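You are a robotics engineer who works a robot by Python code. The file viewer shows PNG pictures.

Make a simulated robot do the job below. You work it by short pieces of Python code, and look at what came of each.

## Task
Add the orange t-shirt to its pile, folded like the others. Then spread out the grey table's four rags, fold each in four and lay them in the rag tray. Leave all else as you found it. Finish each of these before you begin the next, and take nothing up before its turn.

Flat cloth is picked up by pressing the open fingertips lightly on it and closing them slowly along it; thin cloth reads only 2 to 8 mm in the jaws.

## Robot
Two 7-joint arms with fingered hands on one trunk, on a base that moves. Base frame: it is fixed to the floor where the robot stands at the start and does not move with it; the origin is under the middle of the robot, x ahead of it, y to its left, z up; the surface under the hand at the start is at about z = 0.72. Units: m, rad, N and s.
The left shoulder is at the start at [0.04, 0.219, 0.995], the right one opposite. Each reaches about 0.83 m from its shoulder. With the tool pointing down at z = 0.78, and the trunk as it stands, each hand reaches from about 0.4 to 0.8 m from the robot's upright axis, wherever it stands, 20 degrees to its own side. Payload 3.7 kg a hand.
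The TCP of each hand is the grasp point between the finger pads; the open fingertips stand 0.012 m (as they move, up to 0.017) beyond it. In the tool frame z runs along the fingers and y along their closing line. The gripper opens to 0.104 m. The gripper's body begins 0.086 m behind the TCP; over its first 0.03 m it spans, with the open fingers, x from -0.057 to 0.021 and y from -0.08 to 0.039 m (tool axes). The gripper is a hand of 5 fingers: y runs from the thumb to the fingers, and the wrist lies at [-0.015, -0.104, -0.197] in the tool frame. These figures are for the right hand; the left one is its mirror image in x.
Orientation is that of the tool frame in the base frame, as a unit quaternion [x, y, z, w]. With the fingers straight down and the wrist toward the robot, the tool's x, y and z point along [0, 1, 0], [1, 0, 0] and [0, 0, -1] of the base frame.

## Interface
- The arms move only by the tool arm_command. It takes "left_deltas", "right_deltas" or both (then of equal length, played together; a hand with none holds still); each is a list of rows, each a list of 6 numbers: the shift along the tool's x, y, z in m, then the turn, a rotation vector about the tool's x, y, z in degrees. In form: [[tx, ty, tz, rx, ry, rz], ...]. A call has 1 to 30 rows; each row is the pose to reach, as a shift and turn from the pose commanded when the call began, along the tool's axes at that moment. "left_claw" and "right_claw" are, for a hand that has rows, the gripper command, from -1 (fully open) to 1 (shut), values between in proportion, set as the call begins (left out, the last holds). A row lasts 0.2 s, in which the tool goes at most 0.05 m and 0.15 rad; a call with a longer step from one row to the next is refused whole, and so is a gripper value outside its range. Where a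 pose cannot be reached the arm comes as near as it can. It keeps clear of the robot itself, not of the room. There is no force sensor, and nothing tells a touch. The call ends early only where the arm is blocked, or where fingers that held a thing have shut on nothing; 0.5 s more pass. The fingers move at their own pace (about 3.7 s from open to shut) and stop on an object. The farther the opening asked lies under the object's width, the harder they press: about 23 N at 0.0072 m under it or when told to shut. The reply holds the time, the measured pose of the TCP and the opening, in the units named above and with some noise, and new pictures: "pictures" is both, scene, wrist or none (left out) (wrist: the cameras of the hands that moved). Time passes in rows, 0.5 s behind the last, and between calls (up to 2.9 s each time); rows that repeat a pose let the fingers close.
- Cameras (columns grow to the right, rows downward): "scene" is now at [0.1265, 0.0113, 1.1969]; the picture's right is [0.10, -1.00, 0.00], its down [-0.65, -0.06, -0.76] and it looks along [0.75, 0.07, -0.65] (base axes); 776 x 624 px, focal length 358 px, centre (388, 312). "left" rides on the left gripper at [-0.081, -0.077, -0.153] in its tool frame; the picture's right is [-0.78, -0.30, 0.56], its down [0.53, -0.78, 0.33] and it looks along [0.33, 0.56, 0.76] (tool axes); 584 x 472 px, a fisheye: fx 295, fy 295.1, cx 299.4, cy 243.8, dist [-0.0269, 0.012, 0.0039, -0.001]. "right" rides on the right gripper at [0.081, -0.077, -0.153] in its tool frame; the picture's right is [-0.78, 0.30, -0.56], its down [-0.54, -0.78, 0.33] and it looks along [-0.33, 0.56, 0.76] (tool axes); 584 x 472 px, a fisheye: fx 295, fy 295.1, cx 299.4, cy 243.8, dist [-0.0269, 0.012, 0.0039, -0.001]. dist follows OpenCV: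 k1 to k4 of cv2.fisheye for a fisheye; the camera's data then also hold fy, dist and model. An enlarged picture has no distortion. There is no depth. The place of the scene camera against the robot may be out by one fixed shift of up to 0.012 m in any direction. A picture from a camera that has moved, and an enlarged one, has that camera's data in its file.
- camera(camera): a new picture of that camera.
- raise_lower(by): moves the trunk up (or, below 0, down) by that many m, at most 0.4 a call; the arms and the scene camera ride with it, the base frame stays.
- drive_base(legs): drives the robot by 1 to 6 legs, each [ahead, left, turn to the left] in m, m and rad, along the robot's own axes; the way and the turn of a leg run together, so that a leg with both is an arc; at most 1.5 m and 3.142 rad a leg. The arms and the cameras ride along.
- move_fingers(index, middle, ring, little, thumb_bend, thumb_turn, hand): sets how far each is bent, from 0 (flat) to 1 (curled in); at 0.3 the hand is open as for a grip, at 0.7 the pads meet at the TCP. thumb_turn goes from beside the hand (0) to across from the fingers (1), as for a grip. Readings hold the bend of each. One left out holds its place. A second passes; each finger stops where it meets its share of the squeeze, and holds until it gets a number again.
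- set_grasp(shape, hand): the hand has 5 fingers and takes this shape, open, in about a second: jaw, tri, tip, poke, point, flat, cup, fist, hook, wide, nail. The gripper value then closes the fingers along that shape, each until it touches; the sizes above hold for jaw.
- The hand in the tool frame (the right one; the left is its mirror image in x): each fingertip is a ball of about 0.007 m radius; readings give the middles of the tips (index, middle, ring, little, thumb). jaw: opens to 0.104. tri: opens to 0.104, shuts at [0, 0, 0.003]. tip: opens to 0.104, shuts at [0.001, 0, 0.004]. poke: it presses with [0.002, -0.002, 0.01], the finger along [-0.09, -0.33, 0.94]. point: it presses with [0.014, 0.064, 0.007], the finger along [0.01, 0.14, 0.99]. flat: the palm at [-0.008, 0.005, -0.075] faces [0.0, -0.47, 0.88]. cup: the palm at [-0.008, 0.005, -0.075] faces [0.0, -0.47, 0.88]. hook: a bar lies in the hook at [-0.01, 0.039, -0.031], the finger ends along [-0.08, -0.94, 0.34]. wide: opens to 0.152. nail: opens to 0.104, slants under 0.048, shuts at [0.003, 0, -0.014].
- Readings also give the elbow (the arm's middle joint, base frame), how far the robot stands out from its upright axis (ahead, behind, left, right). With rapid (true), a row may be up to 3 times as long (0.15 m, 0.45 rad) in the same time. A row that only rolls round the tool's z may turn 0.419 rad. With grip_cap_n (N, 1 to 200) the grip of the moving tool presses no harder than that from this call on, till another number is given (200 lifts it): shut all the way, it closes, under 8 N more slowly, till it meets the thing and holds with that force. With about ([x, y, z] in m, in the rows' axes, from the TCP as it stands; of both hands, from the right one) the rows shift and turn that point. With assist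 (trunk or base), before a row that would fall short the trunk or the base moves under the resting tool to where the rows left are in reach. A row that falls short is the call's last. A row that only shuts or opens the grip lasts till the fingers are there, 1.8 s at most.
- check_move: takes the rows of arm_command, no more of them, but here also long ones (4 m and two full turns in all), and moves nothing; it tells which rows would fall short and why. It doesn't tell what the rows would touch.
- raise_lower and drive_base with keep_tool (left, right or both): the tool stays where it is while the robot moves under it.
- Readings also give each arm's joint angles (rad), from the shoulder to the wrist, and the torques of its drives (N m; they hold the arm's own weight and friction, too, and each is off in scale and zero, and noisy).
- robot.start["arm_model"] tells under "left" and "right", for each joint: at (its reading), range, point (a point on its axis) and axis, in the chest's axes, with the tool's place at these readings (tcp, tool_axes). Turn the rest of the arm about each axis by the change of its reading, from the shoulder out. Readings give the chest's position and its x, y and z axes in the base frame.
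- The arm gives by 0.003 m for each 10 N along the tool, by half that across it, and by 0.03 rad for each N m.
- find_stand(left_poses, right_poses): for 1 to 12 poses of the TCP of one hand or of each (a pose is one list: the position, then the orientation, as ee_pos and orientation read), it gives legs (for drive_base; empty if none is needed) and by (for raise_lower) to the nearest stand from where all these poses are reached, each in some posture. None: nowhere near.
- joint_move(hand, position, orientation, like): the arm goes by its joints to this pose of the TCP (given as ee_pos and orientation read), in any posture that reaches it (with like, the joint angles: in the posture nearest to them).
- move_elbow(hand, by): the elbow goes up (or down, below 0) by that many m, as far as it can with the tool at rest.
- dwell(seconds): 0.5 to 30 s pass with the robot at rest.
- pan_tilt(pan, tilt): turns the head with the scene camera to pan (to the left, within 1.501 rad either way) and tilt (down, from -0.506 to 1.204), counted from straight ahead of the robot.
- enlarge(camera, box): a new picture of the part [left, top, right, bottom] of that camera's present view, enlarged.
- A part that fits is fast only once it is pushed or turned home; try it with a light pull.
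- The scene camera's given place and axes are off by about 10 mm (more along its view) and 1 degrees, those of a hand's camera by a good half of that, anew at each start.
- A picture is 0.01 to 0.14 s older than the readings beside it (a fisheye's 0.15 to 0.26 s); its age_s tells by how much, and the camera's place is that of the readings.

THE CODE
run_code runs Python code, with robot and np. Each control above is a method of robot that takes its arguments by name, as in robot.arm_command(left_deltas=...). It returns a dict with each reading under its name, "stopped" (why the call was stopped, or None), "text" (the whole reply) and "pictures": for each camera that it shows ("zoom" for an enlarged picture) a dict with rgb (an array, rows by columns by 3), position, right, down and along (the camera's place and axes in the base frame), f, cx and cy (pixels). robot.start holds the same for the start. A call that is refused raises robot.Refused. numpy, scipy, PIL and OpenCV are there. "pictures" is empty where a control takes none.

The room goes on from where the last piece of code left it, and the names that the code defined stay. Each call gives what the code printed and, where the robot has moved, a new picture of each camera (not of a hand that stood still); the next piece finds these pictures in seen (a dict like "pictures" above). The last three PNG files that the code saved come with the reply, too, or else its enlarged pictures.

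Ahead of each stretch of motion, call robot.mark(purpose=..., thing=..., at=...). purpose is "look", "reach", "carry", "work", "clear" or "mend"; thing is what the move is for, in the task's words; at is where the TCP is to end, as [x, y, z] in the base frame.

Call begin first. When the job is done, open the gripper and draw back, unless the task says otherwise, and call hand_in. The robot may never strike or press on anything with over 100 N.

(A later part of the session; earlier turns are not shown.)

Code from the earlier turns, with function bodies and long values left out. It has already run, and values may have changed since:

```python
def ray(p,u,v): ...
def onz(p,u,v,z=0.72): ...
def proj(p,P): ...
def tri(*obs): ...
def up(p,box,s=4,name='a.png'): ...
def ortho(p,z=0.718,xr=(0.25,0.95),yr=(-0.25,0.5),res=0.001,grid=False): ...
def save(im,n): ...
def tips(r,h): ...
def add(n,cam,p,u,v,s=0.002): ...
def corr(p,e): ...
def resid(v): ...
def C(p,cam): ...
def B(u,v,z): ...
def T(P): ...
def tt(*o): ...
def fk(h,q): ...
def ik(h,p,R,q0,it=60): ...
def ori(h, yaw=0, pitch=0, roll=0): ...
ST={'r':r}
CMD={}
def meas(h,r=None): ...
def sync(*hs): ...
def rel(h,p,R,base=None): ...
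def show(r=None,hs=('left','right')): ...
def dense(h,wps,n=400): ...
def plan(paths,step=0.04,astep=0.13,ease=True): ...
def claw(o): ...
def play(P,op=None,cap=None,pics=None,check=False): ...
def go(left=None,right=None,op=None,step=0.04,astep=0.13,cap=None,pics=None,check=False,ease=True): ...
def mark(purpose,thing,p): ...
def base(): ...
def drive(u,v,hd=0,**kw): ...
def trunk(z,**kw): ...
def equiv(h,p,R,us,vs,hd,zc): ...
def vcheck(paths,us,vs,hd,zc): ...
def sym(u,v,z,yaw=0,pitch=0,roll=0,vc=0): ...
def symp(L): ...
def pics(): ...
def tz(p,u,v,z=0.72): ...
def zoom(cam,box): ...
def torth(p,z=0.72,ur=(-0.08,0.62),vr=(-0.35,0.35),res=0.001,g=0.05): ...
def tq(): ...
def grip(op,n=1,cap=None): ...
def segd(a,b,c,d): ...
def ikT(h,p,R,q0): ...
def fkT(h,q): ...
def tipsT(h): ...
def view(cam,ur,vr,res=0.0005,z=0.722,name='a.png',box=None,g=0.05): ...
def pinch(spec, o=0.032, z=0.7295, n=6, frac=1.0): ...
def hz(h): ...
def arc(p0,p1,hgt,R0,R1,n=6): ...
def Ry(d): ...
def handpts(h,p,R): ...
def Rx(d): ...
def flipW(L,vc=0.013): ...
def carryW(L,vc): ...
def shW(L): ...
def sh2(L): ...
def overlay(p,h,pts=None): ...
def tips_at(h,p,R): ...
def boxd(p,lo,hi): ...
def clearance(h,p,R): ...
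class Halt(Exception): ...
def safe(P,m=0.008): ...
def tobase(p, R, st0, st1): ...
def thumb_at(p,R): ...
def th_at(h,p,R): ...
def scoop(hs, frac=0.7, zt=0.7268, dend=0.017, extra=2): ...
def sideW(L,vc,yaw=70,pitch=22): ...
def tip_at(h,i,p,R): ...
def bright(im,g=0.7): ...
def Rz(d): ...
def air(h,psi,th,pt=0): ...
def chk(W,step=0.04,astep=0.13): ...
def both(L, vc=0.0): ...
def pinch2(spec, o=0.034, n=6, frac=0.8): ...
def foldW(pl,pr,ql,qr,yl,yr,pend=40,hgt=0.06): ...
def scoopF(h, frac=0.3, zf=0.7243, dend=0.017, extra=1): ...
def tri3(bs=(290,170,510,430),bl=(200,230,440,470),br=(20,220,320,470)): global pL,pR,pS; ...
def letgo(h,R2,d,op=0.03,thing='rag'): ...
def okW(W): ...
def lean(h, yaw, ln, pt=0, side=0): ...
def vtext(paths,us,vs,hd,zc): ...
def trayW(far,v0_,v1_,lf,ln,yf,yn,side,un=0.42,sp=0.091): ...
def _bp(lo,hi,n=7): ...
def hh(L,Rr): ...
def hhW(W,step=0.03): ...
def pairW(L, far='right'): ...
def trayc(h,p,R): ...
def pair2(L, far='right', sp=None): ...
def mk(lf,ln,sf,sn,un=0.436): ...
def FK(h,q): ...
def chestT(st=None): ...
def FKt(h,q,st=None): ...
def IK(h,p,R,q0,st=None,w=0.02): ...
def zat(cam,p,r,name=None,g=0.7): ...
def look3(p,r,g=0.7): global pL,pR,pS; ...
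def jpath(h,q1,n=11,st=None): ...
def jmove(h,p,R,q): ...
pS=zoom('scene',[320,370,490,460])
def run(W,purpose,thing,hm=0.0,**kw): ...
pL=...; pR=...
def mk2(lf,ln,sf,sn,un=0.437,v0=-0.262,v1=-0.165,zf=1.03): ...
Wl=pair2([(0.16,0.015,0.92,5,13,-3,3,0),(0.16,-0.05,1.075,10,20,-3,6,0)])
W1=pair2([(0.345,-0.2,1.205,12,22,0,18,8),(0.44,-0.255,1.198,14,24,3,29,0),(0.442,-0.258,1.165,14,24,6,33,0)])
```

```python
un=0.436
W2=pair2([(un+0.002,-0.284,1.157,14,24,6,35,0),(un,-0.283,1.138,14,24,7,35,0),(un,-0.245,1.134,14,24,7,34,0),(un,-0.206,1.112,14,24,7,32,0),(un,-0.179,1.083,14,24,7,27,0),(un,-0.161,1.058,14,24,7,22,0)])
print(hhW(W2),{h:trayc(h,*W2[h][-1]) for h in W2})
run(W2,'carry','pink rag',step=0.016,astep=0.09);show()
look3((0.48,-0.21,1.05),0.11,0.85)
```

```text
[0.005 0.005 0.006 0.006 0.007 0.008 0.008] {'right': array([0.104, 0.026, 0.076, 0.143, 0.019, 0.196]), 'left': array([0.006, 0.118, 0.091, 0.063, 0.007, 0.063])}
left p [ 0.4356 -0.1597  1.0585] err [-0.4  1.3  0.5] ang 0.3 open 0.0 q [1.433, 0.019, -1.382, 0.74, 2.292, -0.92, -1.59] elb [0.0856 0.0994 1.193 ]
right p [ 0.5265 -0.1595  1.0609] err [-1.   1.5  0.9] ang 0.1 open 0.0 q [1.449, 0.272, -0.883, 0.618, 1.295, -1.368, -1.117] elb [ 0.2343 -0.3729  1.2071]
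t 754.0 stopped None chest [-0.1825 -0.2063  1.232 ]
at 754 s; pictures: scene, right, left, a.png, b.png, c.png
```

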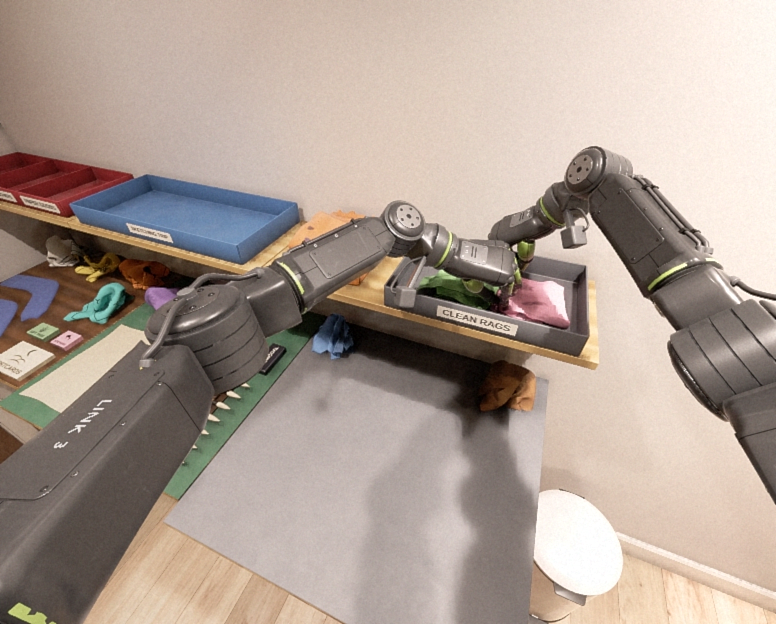

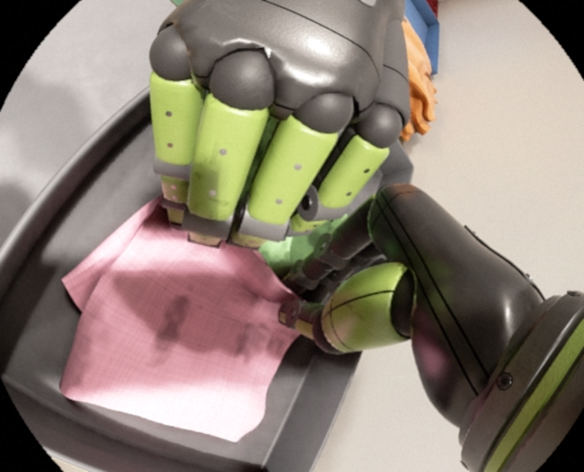

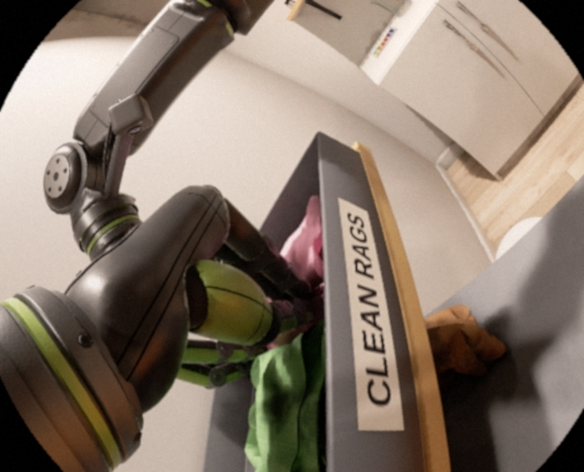

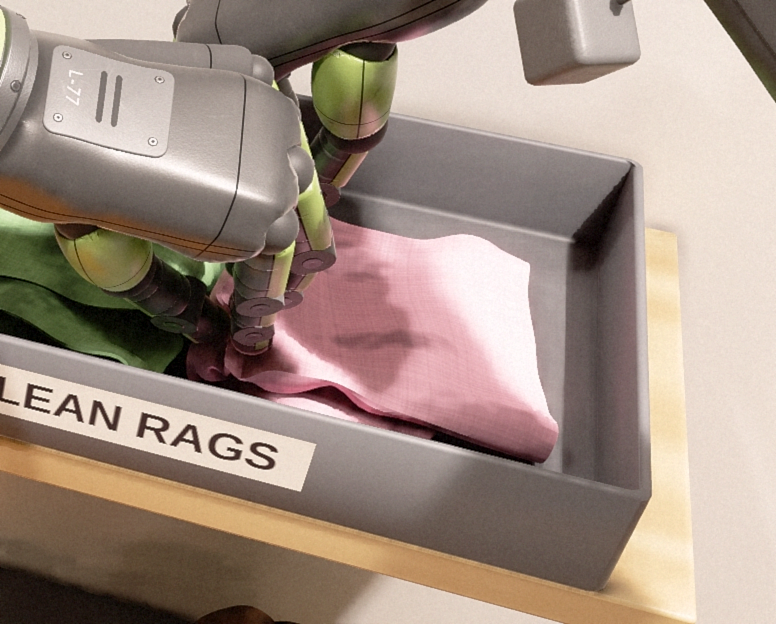

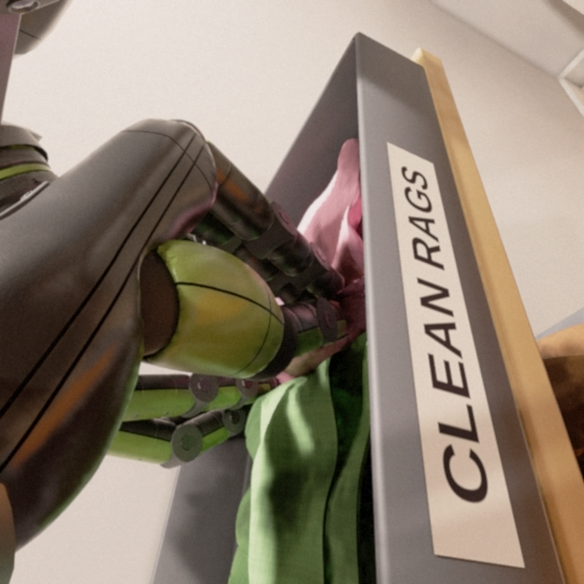

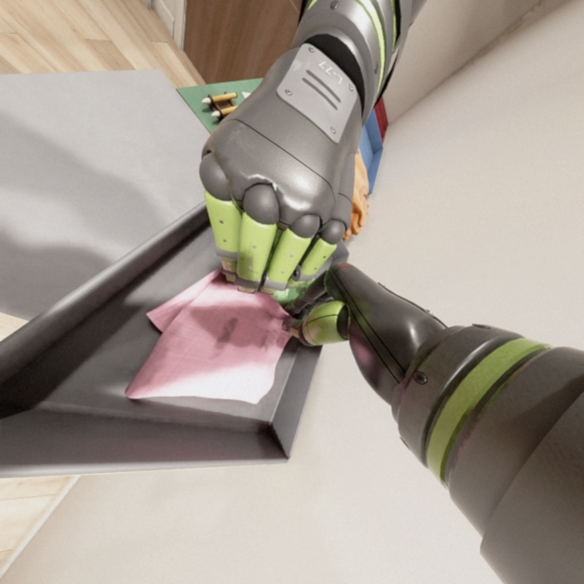

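```python
Lr=[(un,-0.161,1.059,14,24,7,20,0),(un,-0.160,1.061,14,24,7,16,0),(un,-0.156,1.063,14,24,6,12,0),(un,-0.149,1.066,14,24,5,9,0),(un,-0.141,1.072,14,24,4,8,0),(un,-0.136,1.088,14,24,3,8,0),(un-0.004,-0.136,1.11,14,24,2,8,0),(un-0.008,-0.138,1.122,14,24,2,8,0)]
P=pair2(Lr)
print([round(float(hh(a,b)),3) for a,b in zip(P['left'],P['right'])])
rr=robot.check_move(**{h+'_deltas':[rel(h,*x) for x in P[h]] for h in P});print(rr['text'][:200])
if 'every row' in rr['text']:
    mark('clear','pink rag',P['right'][-1][0]);play(P,{'left':0.024,'right':0.024});show()
    look3((0.48,-0.19,1.05),0.11,0.85)
```

```text
[0.009, 0.01, 0.011, 0.011, 0.011, 0.011, 0.011, 0.011]
every row is in reach
left fingertips at the last pose, as now bent (base frame): [[0.722, -0.057, 1.119], [0.736, -0.056, 1.123], [0.748, -0.054, 1.134], [0.757, -0.055, 1.151], [0.728, -0.043, 1.119
left p [ 0.427  -0.1369  1.1225] err [-1.   1.1  0.5] ang 0.2 open 0.0221 q [1.662, 0.033, -1.511, 0.806, 2.199, -1.009, -1.375] elb [0.0852 0.1043 1.2629]
right p [ 0.5186 -0.1368  1.1248] err [-0.9  1.2  0.8] ang 0.1 open 0.024 q [1.543, 0.262, -0.885, 0.621, 1.375, -1.398, -1.061] elb [ 0.2347 -0.369   1.2369]
t 756.5 stopped None chest [-0.1826 -0.206   1.2325]
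at 757 s; pictures: scene, right, left, a.png, b.png, c.png
```

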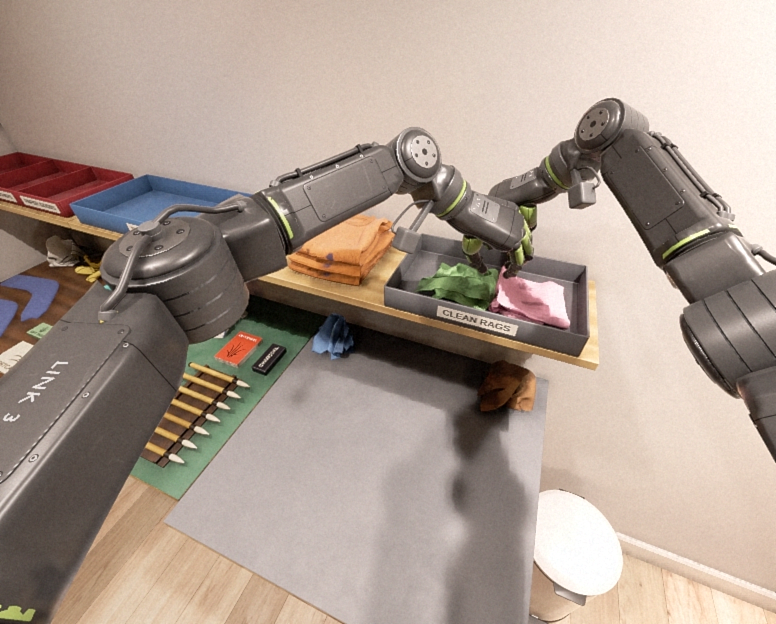

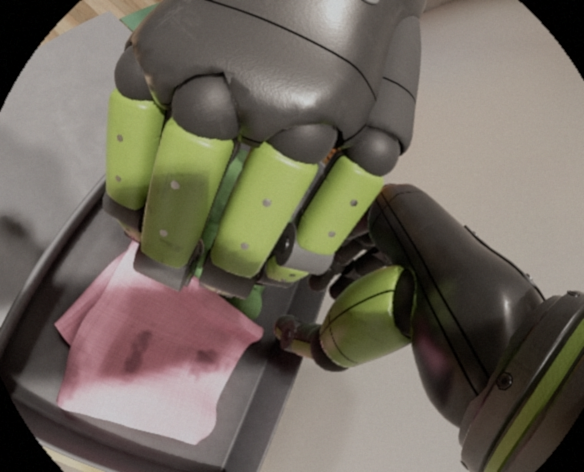

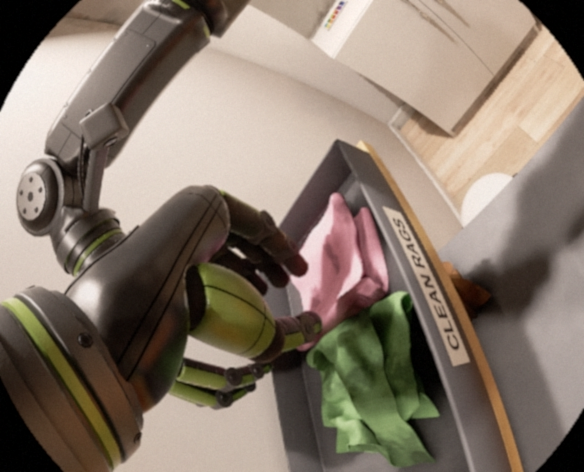

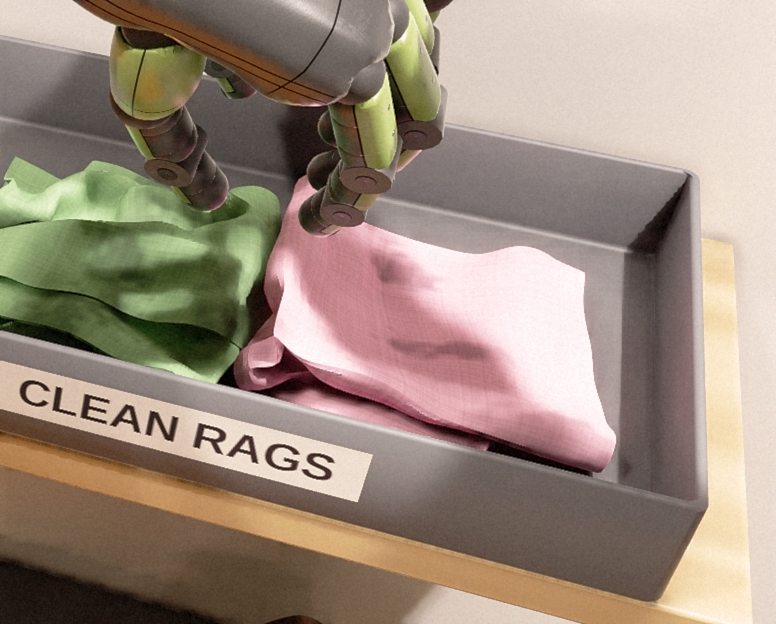

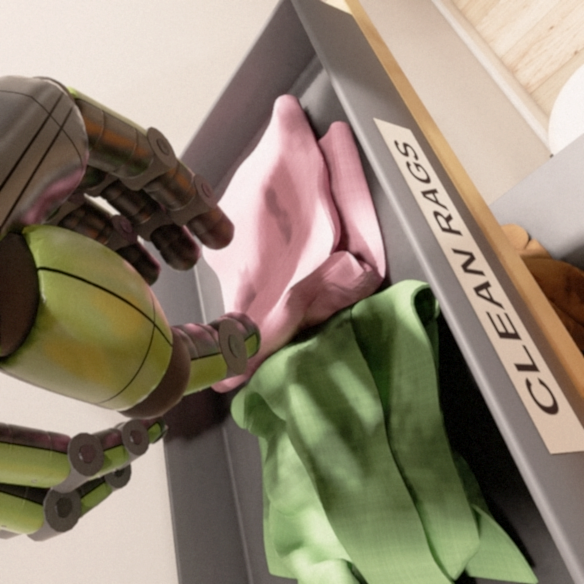

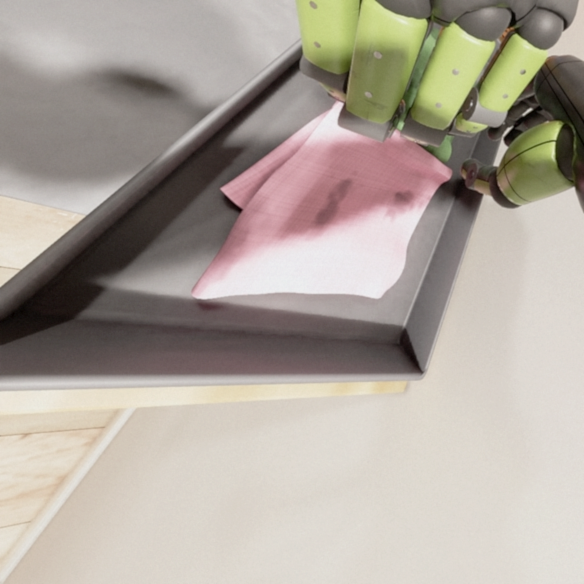

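```python
print('bottom corner',tt((pR,220,188),(pL,338,123)),'top corner',tt((pR,192,296),(pL,285,97),(pS,605,470)),'ridge',tt((pS,275,338),(pL,335,250)))
Rp=lean('right',86,10,0)
pp=tip_at('right',0,(0.492,-0.166,1.0465),Rp)
W={'left':[((0.36,-0.09,1.14),lean('left',80,22,6)),((0.29,-0.02,1.135),lean('left',62,16,7)),((0.24,0.04,1.125),lean('left',42,10,8))],
   'right':[((0.515,-0.16,1.122),lean('right',89,13,2)),(pp+[0,0,0.045],Rp),(pp,Rp)]}
print(hhW(W),trayc('right',pp,Rp))
run(W,'work','pink rag',step=0.03,astep=0.11);show();sync()
Rp=lean('right',86,3,0)
pp=tip_at('right',0,(0.428,-0.166,1.0475),Rp);print(trayc('right',pp,Rp))
p0=CMD['right'][0]
run({'right':[(p0+[-0.005,0,0.024],CMD['right'][1]),(pp+[0.004,0,0.035],Rp),(pp,Rp)]},'work','pink rag',step=0.02);show(hs=('right',))
run({'right':[(pp+[0,-0.003,0.05],Rp),((0.36,-0.22,1.128),lean('right',70,5,4)),((0.27,-0.24,1.12),lean('right',48,4,8))]},'clear','pink rag',step=0.035);show(hs=('right',))
look3((0.48,-0.14,1.05),0.16,0.9)
```

```text
bottom corner (array([ 0.4074, -0.2245,  1.0469]), array([0.0009, 0.0009])) top corner (array([ 0.4321, -0.2721,  1.0437]), array([0.0013, 0.003 , 0.0039])) ridge (array([ 0.4165, -0.1521,  1.0723]), array([0.0011, 0.0011]))
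[0.019 0.038 0.056 0.071 0.088 0.112 0.141 0.171 0.203 0.216] [0.076 0.047 0.045 0.17  0.015 0.227]
left p [0.2397 0.0414 1.1249] err [-0.3  1.4 -0.1] ang 0.3 open 0.0221 q [2.028, 0.949, -1.943, 2.004, 1.747, -0.546, -0.072] elb [-0.1225  0.306   1.314 ]
right p [ 0.4954 -0.1853  1.0527] err [-0.7  0.4  1.1] ang 0.2 open 0.024 q [1.29, 0.482, -0.827, 0.983, 1.395, -1.349, -0.913] elb [ 0.2271 -0.4421  1.165 ]
t 759.7 stopped None chest [-0.1842 -0.2051  1.2316]
[0.025 0.103 0.045 0.17  0.017 0.227]
right p [ 0.4327 -0.1858  1.0521] err [-0.  -0.1  0. ] ang 0.2 open 0.024 q [1.222, 0.578, -0.834, 1.243, 1.47, -1.415, -0.696] elb [ 0.2175 -0.473   1.1512]
t 761.7 stopped None chest [-0.1846 -0.2053  1.2312]
right p [ 0.2698 -0.2404  1.1198] err [-0.2 -0.4 -0.2] ang 0.3 open 0.024 q [1.052, 1.044, -0.695, 2.353, 1.141, -1.389, 0.599] elb [ 0.1499 -0.6078  1.1599]
t 763.9 stopped None chest [-0.1854 -0.2059  1.2308]
at 764 s; pictures: scene, right, left, a.png, b.png, c.png
```

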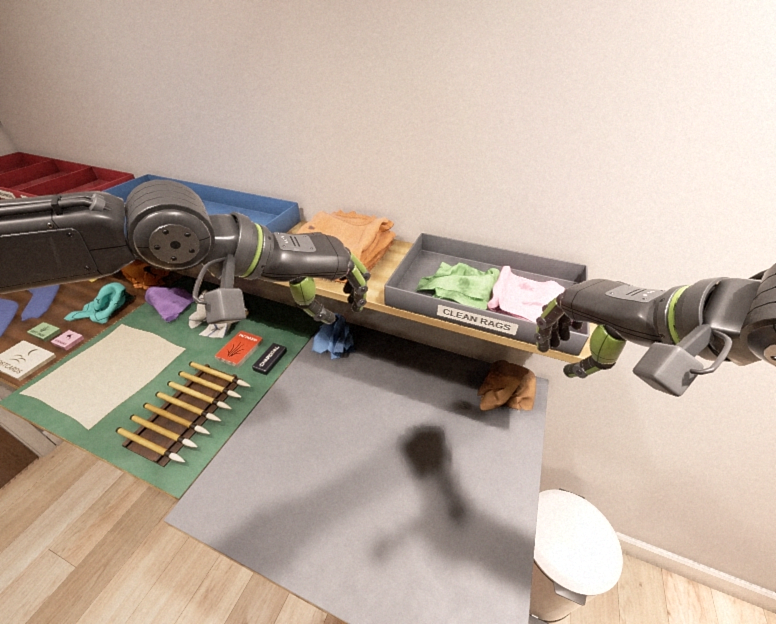

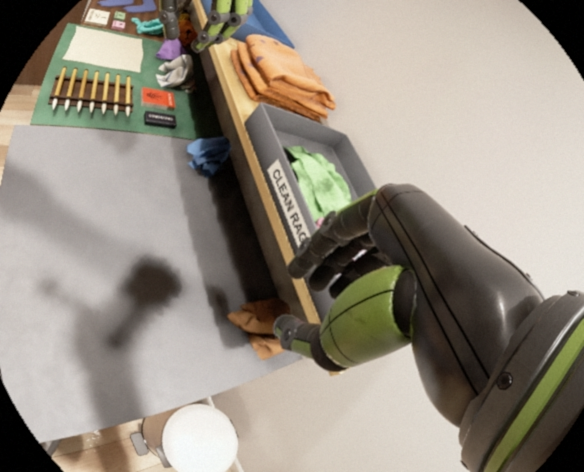

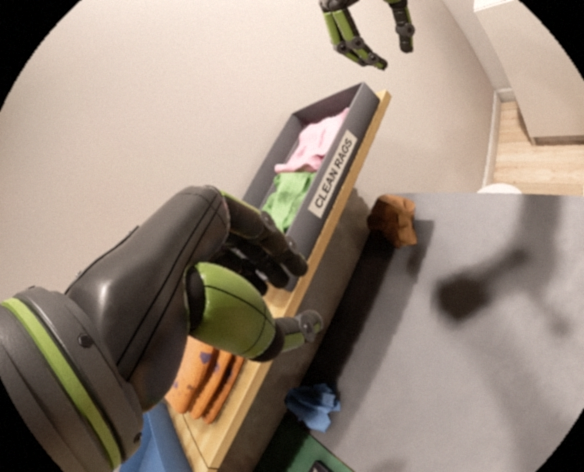

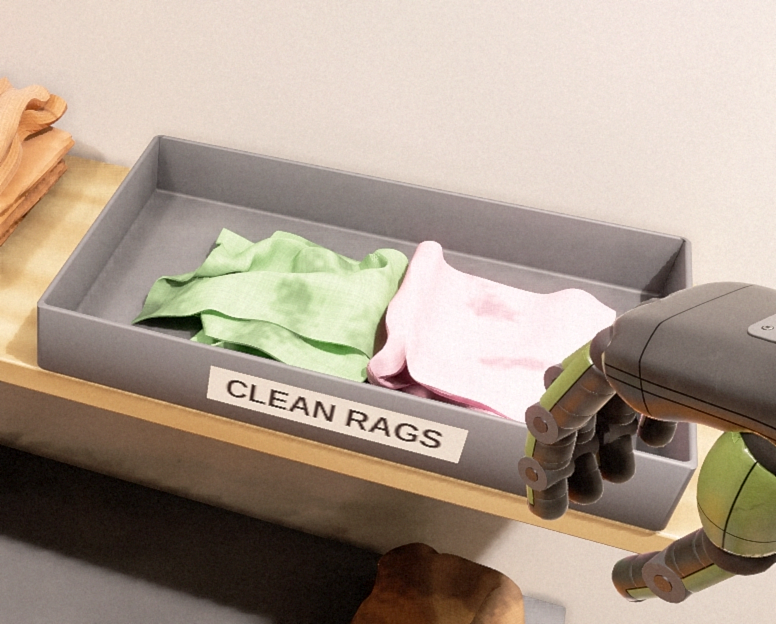

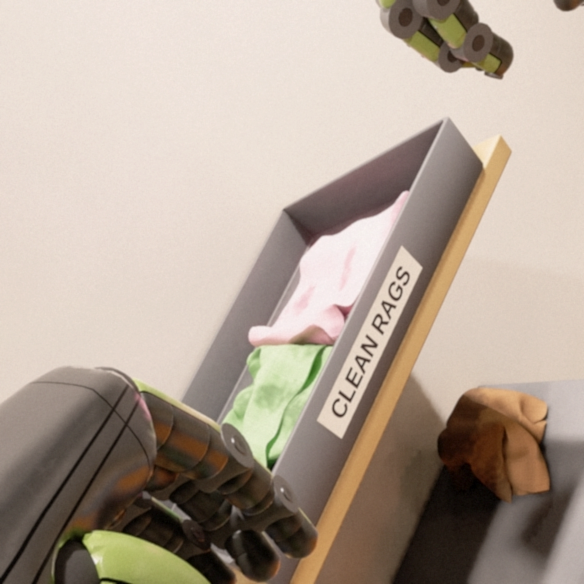

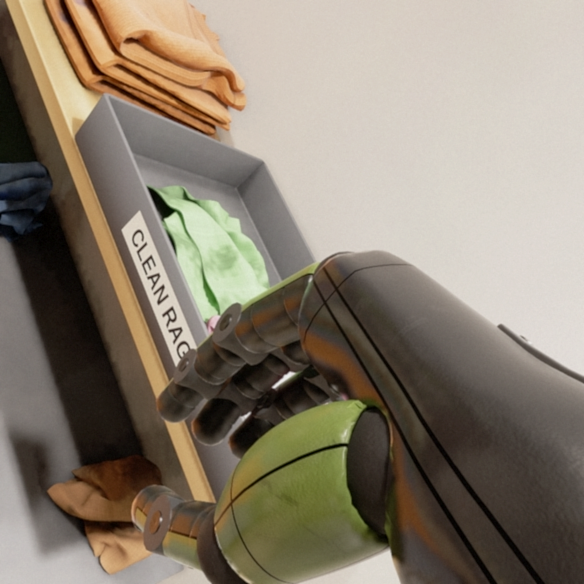

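```python
mark('reach','brown rag',(0.46,-0.2,0.732))
trunk(1.105);show()
look3((0.5,-0.225,0.745),0.08,0.6)
```

```text
trunk [0.1049, -0.059, 1.1061] None
left p [0.2394 0.0408 0.9998] err [0. 0. 0.] ang 0.0 open 0.0221 q [2.021, 0.948, -1.939, 1.995, 1.752, -0.546, -0.079] elb [-0.1205  0.305   1.188 ]
right p [ 0.2698 -0.2408  0.9954] err [0. 0. 0.] ang 0.0 open 0.024 q [1.051, 1.042, -0.693, 2.347, 1.143, -1.388, 0.592] elb [ 0.1499 -0.6078  1.035 ]
t 766.0 stopped None chest [-0.1864 -0.2063  1.1061]
at 766 s; pictures: scene, right, left, a.png, b.png, c.png
```

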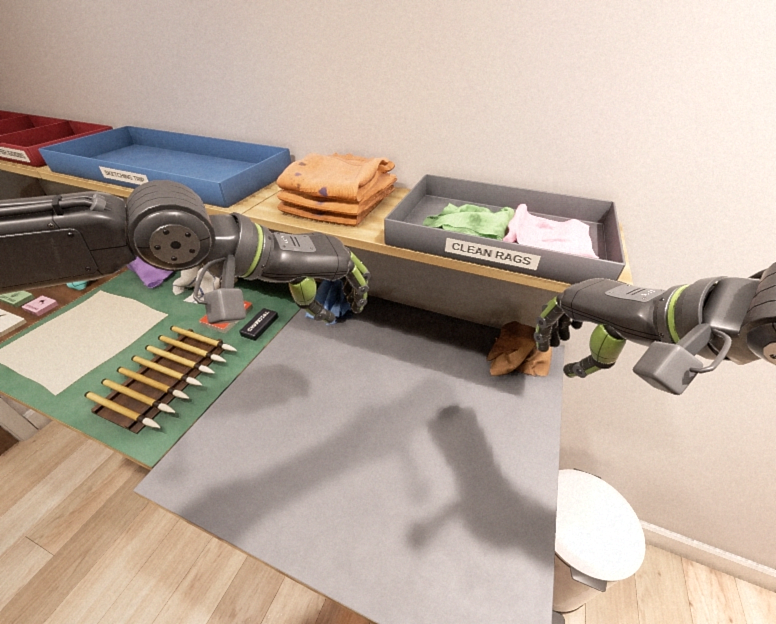

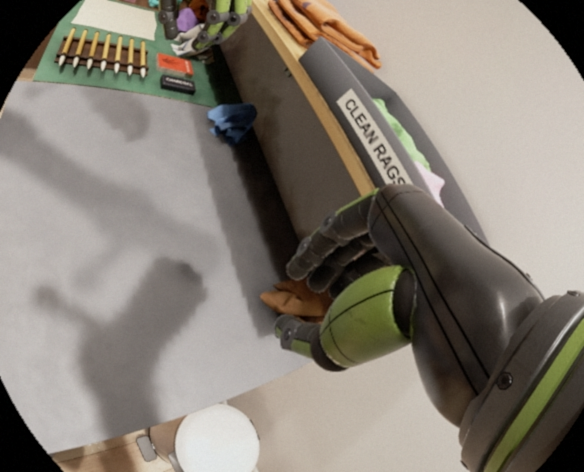

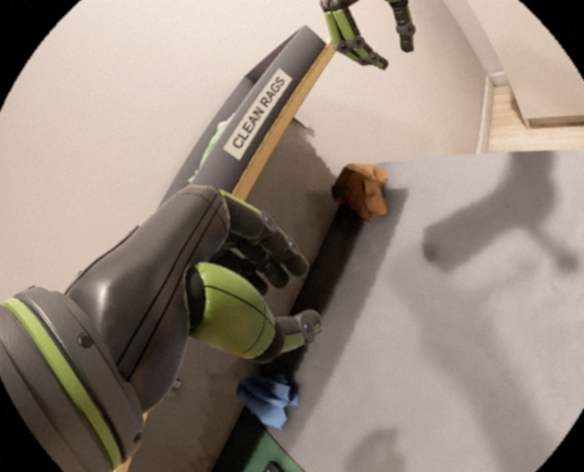

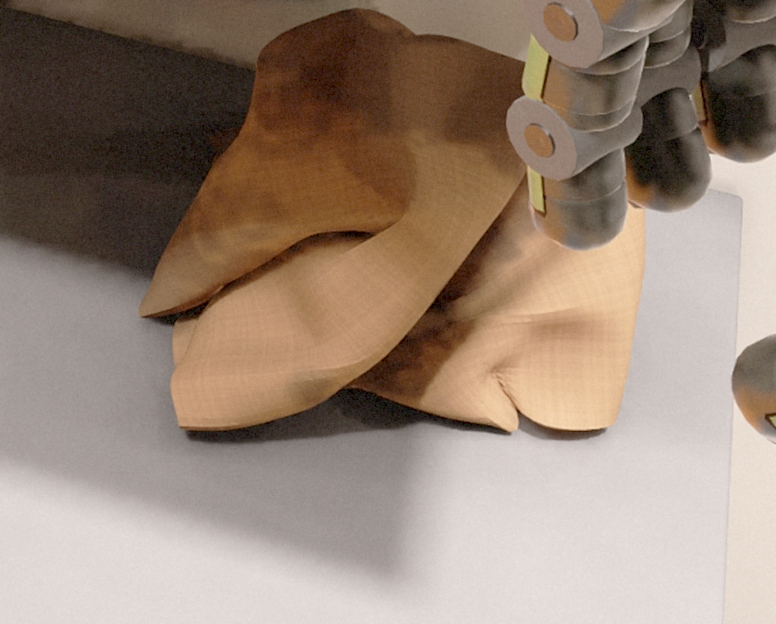

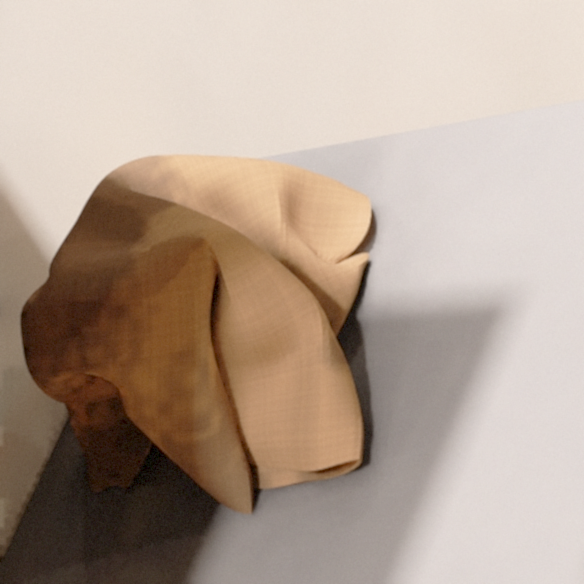

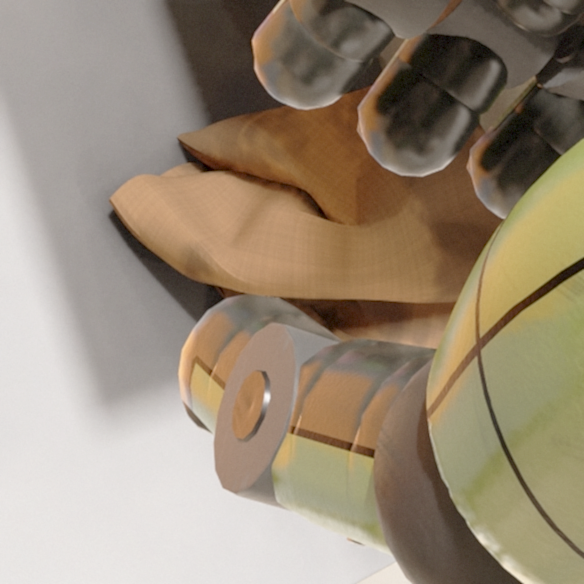

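```python
print('tip',tt((pS,181,428),(pL,362,467),(pR,109,199)),'edge back',tt((pL,257,490),(pS,175,325)),'left tip',tt((pS,140,316),(pL,252,513),(pR,178,137)))
W={'right':[((0.28,-0.225,0.87),ori('right',36,12)),((0.35,-0.205,0.795),ori('right',24,16)),((0.435,-0.19,0.772),ori('right',12,14))]}
run(W,'reach','brown rag',op={'right':0.034},step=0.04);show(hs=('right',))
look3((0.485,-0.195,0.74),0.055,0.7)
```

```text
tip (array([ 0.4566, -0.1797,  0.7216]), array([0.0018, 0.0006, 0.0012])) edge back (array([ 0.4987, -0.1711,  0.7186]), array([0.0003, 0.0003])) left tip (array([ 0.4979, -0.1625,  0.7173]), array([0.002 , 0.0006, 0.0014]))
right p [ 0.4355 -0.1897  0.771 ] err [ 0.5  0.3 -1. ] ang 0.4 open 0.0342 q [0.728, 0.567, -0.911, 1.658, 0.175, -1.18, 0.998] elb [ 0.1506 -0.4912  0.9089]
t 768.8 stopped None chest [-0.1859 -0.2059  1.1061]
at 769 s; pictures: scene, right, a.png, b.png, c.png
```

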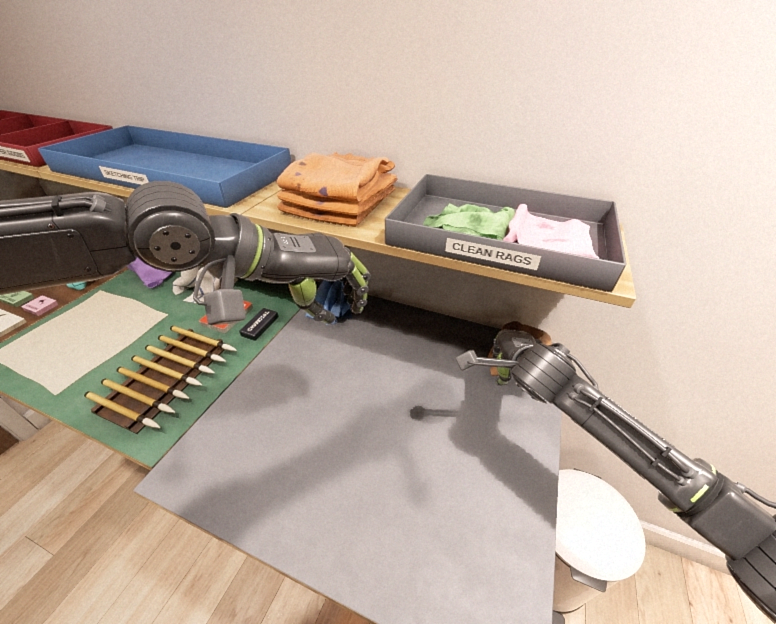

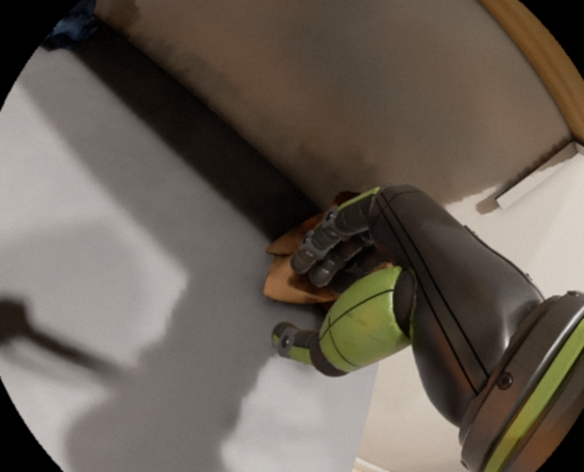

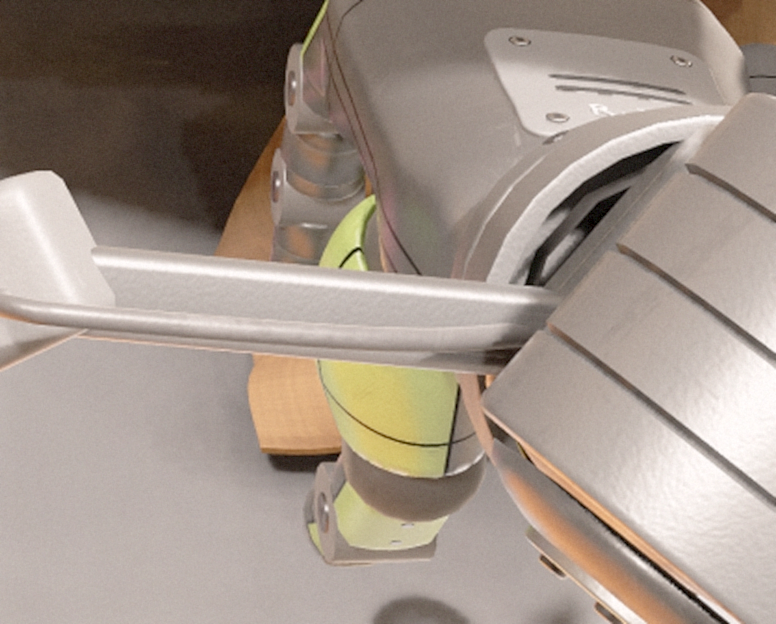

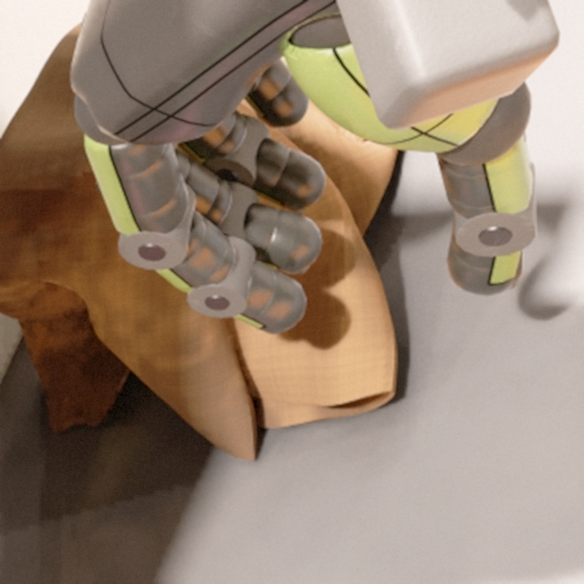

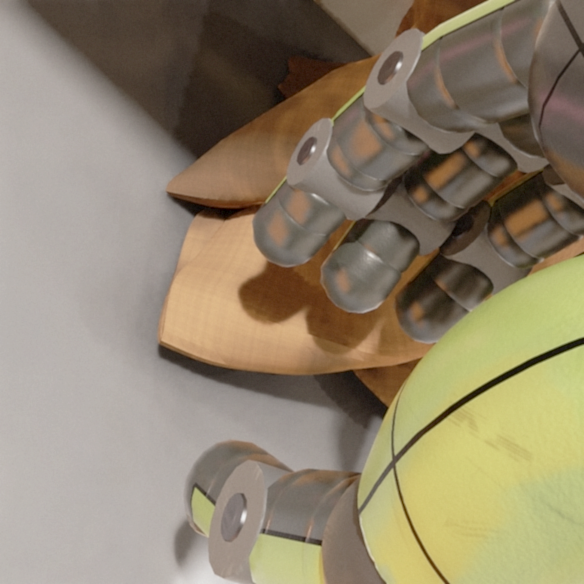

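```python
Rg=ori('right',8,2)
run({'right':[((0.463,-0.187,0.762),ori('right',9,9)),((0.469,-0.19,0.743),Rg)]},'reach','brown rag',step=0.02)
pinch2({'right':(0.469,-0.19,0.7345,Rg,0)},o=0.034,n=5)
f=np.array(ST['r']['right_fingertips'])
if f[4,1]<-0.004:
    run({'right':[((0.435,-0.175,0.765),ori('right',10,10)),((0.36,-0.15,0.805),ori('right',12,12))]},'carry','brown rag',step=0.03);show(hs=('right',))
print(ST['r']['right_fingertips'])
```

```text
{'right': array([ 0.9,  0.6, -0.8])}
right [ 0.469  -0.19    0.7345] y idx/mid/thumb [ 0.0033  0.0038 -0.0098]
right p [ 0.3603 -0.15    0.8031] err [ 0.3  0.  -1.9] ang 0.3 open 0.0 q [0.731, 0.496, -0.951, 1.888, 0.14, -1.482, 1.075] elb [ 0.1516 -0.4699  0.8999]
t 775.3 stopped None chest [-0.1862 -0.2056  1.1057]
[[0.0039, 0.0041, 0.0036], [-0.011, 0.0038, 0.0039], [-0.0268, 0.0006, -0.0004], [-0.0416, 0.0005, -0.0126], [-0.0012, -0.0098, 0.0037]]
at 775 s; pictures: scene, right
```

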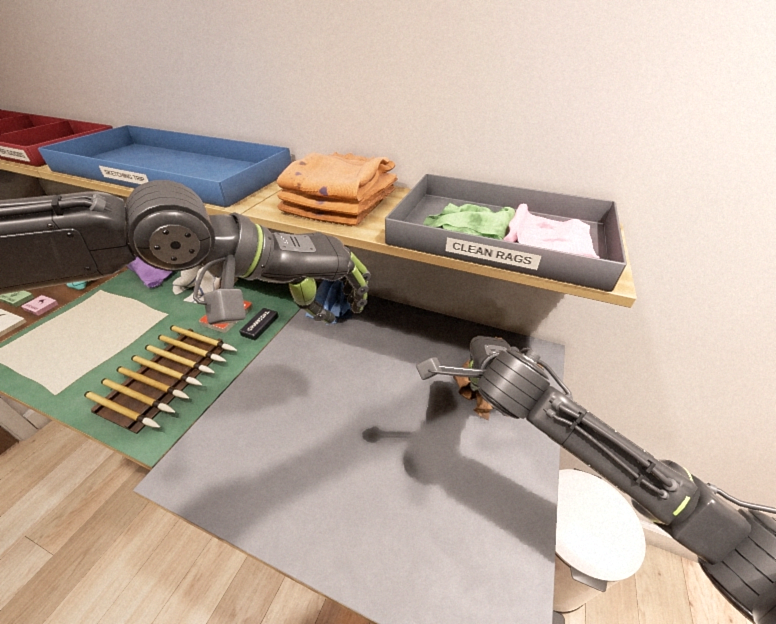

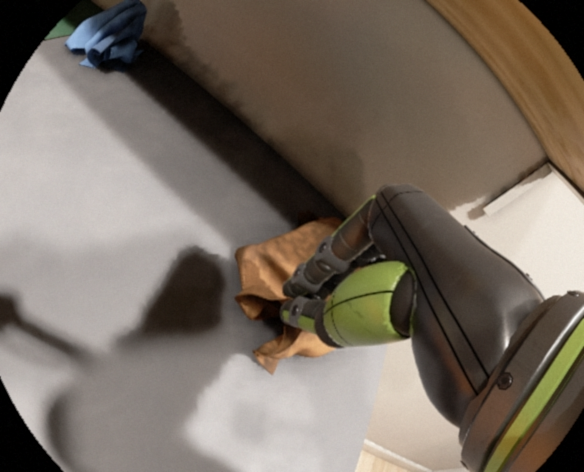

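```python
def now(p,R,st=(-0.289,0.018,0)):
    u0,v0,h0=base();Z=Rz(h0-st[2]);q=Z@(np.array(p)-[st[0],st[1],0])+[u0,v0,0];return q,Z@R
tr=now((0.205,-0.02,1.08),air('right',-5,14,14));tl=now((0.165,0.185,0.92),air('left',18,58,0));print(tr[0],tl[0])
W={'right':[((0.305,-0.12,0.89),air('right',-15,5,13)),((0.282,-0.1,1.0),air('right',-20,10,14)),tr],
   'left':[((0.222,0.06,0.985),air('left',-12,25,8)),((0.205,0.08,0.955),air('left',14,42,3)),tl]}
print(hhW(W))
run(W,'work','brown rag',op={'left':0.03},step=0.035,astep=0.12)
drive(-0.289,0.018,0);show()
look3((0.2,-0.03,0.94),0.16,0.7)
```

```text
[ 0.2912 -0.0874  1.08  ] [0.1896 0.0951 0.92  ]
[0.072 0.076 0.079 0.081 0.086 0.094 0.104 0.115 0.108 0.11  0.122 0.141
 0.165 0.185 0.194]
base [-0.286  0.014 -0.116] None
left p [0.166  0.1856 0.9193] err [0. 0. 0.] ang 0.0 open 0.0272 q [1.459, 1.361, -1.827, 2.295, 0.22, -0.449, 2.443] elb [-0.1637  0.54    1.0922]
right p [ 0.2067 -0.0189  1.0788] err [0. 0. 0.] ang 0.0 open 0.0 q [1.295, 0.363, -0.759, 2.039, 0.73, -1.841, 1.141] elb [ 0.0479 -0.3038  1.038 ]
t 782.6 stopped None chest [-0.2854  0.0171  1.1056]
at 784 s; pictures: scene, right, left, a.png, b.png, c.png
```

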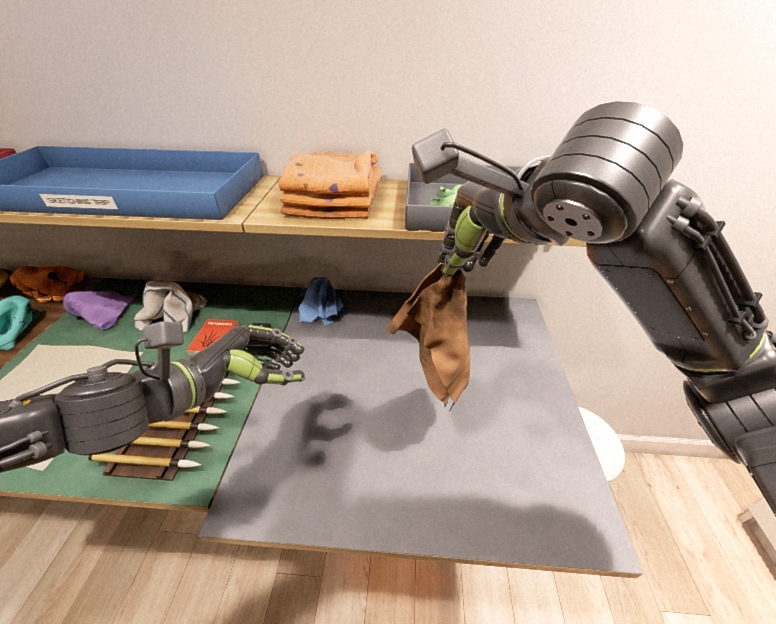

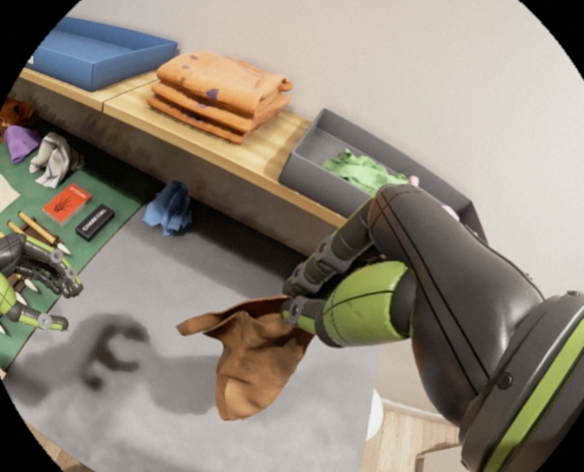

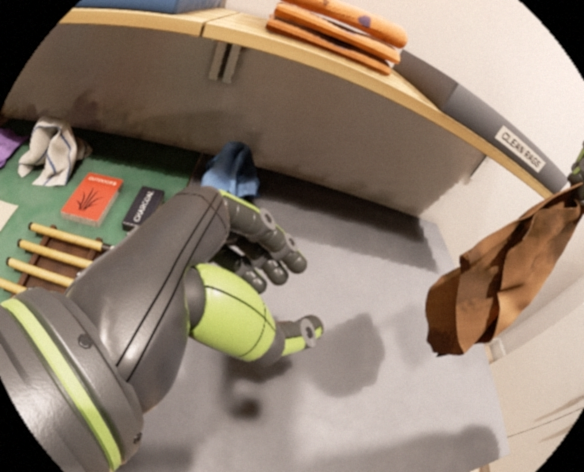

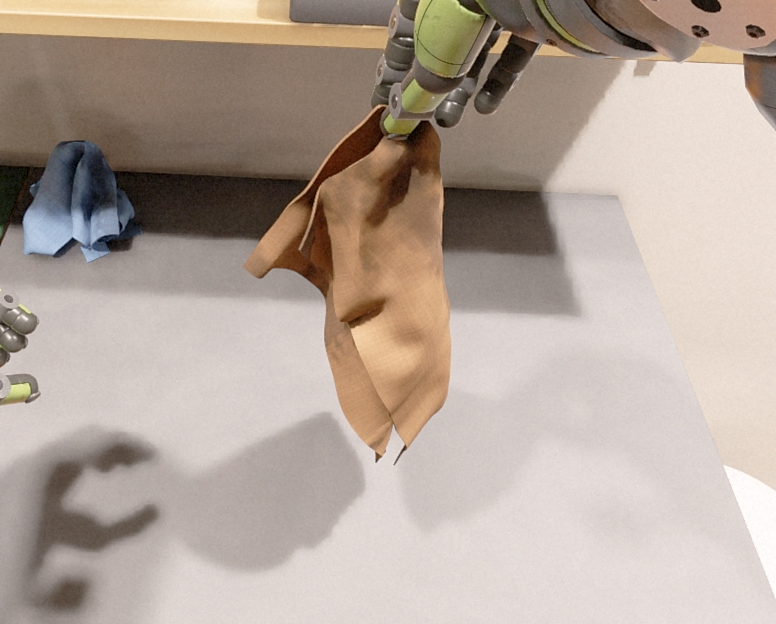

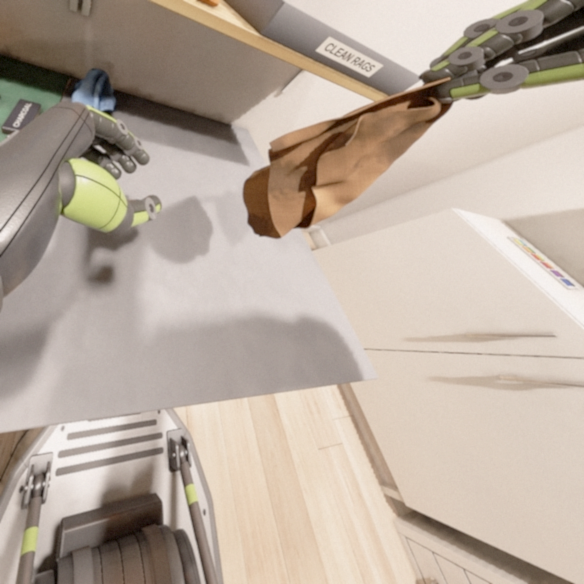

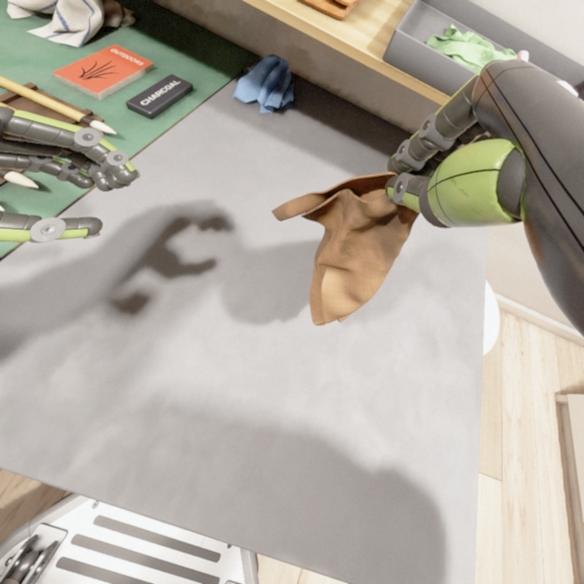

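```python
look3((0.2,0.02,0.99),0.075,0.65)
```

```text
at 786 s; pictures: a.png, b.png, c.png
```

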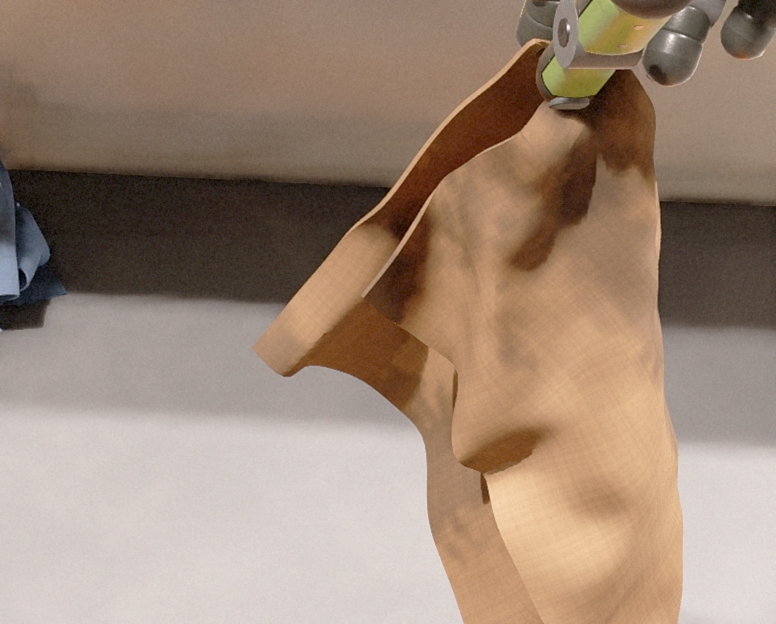

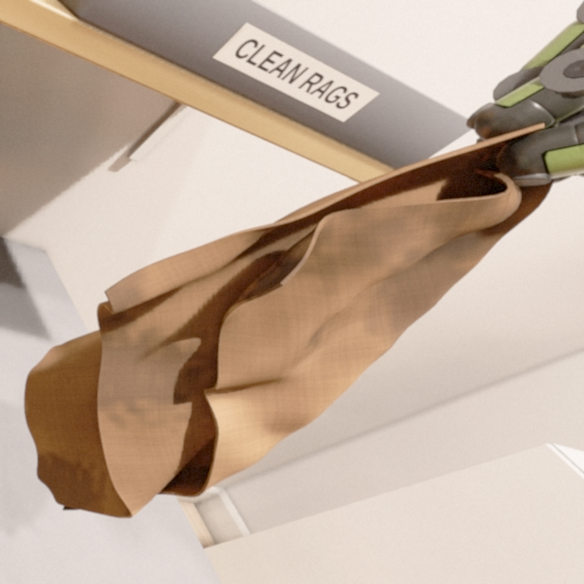

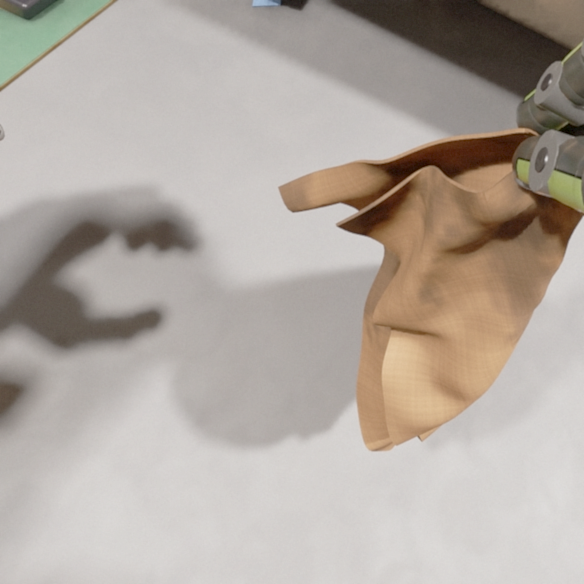

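```python
look3((0.21,0.03,0.98),0.14,0.7)
print(CMD['left'][0],CMD['right'][0])
```

```text
[0.166  0.1856 0.9193] [ 0.2067 -0.0189  1.0788]
at 786 s; pictures: a.png, b.png, c.png
```

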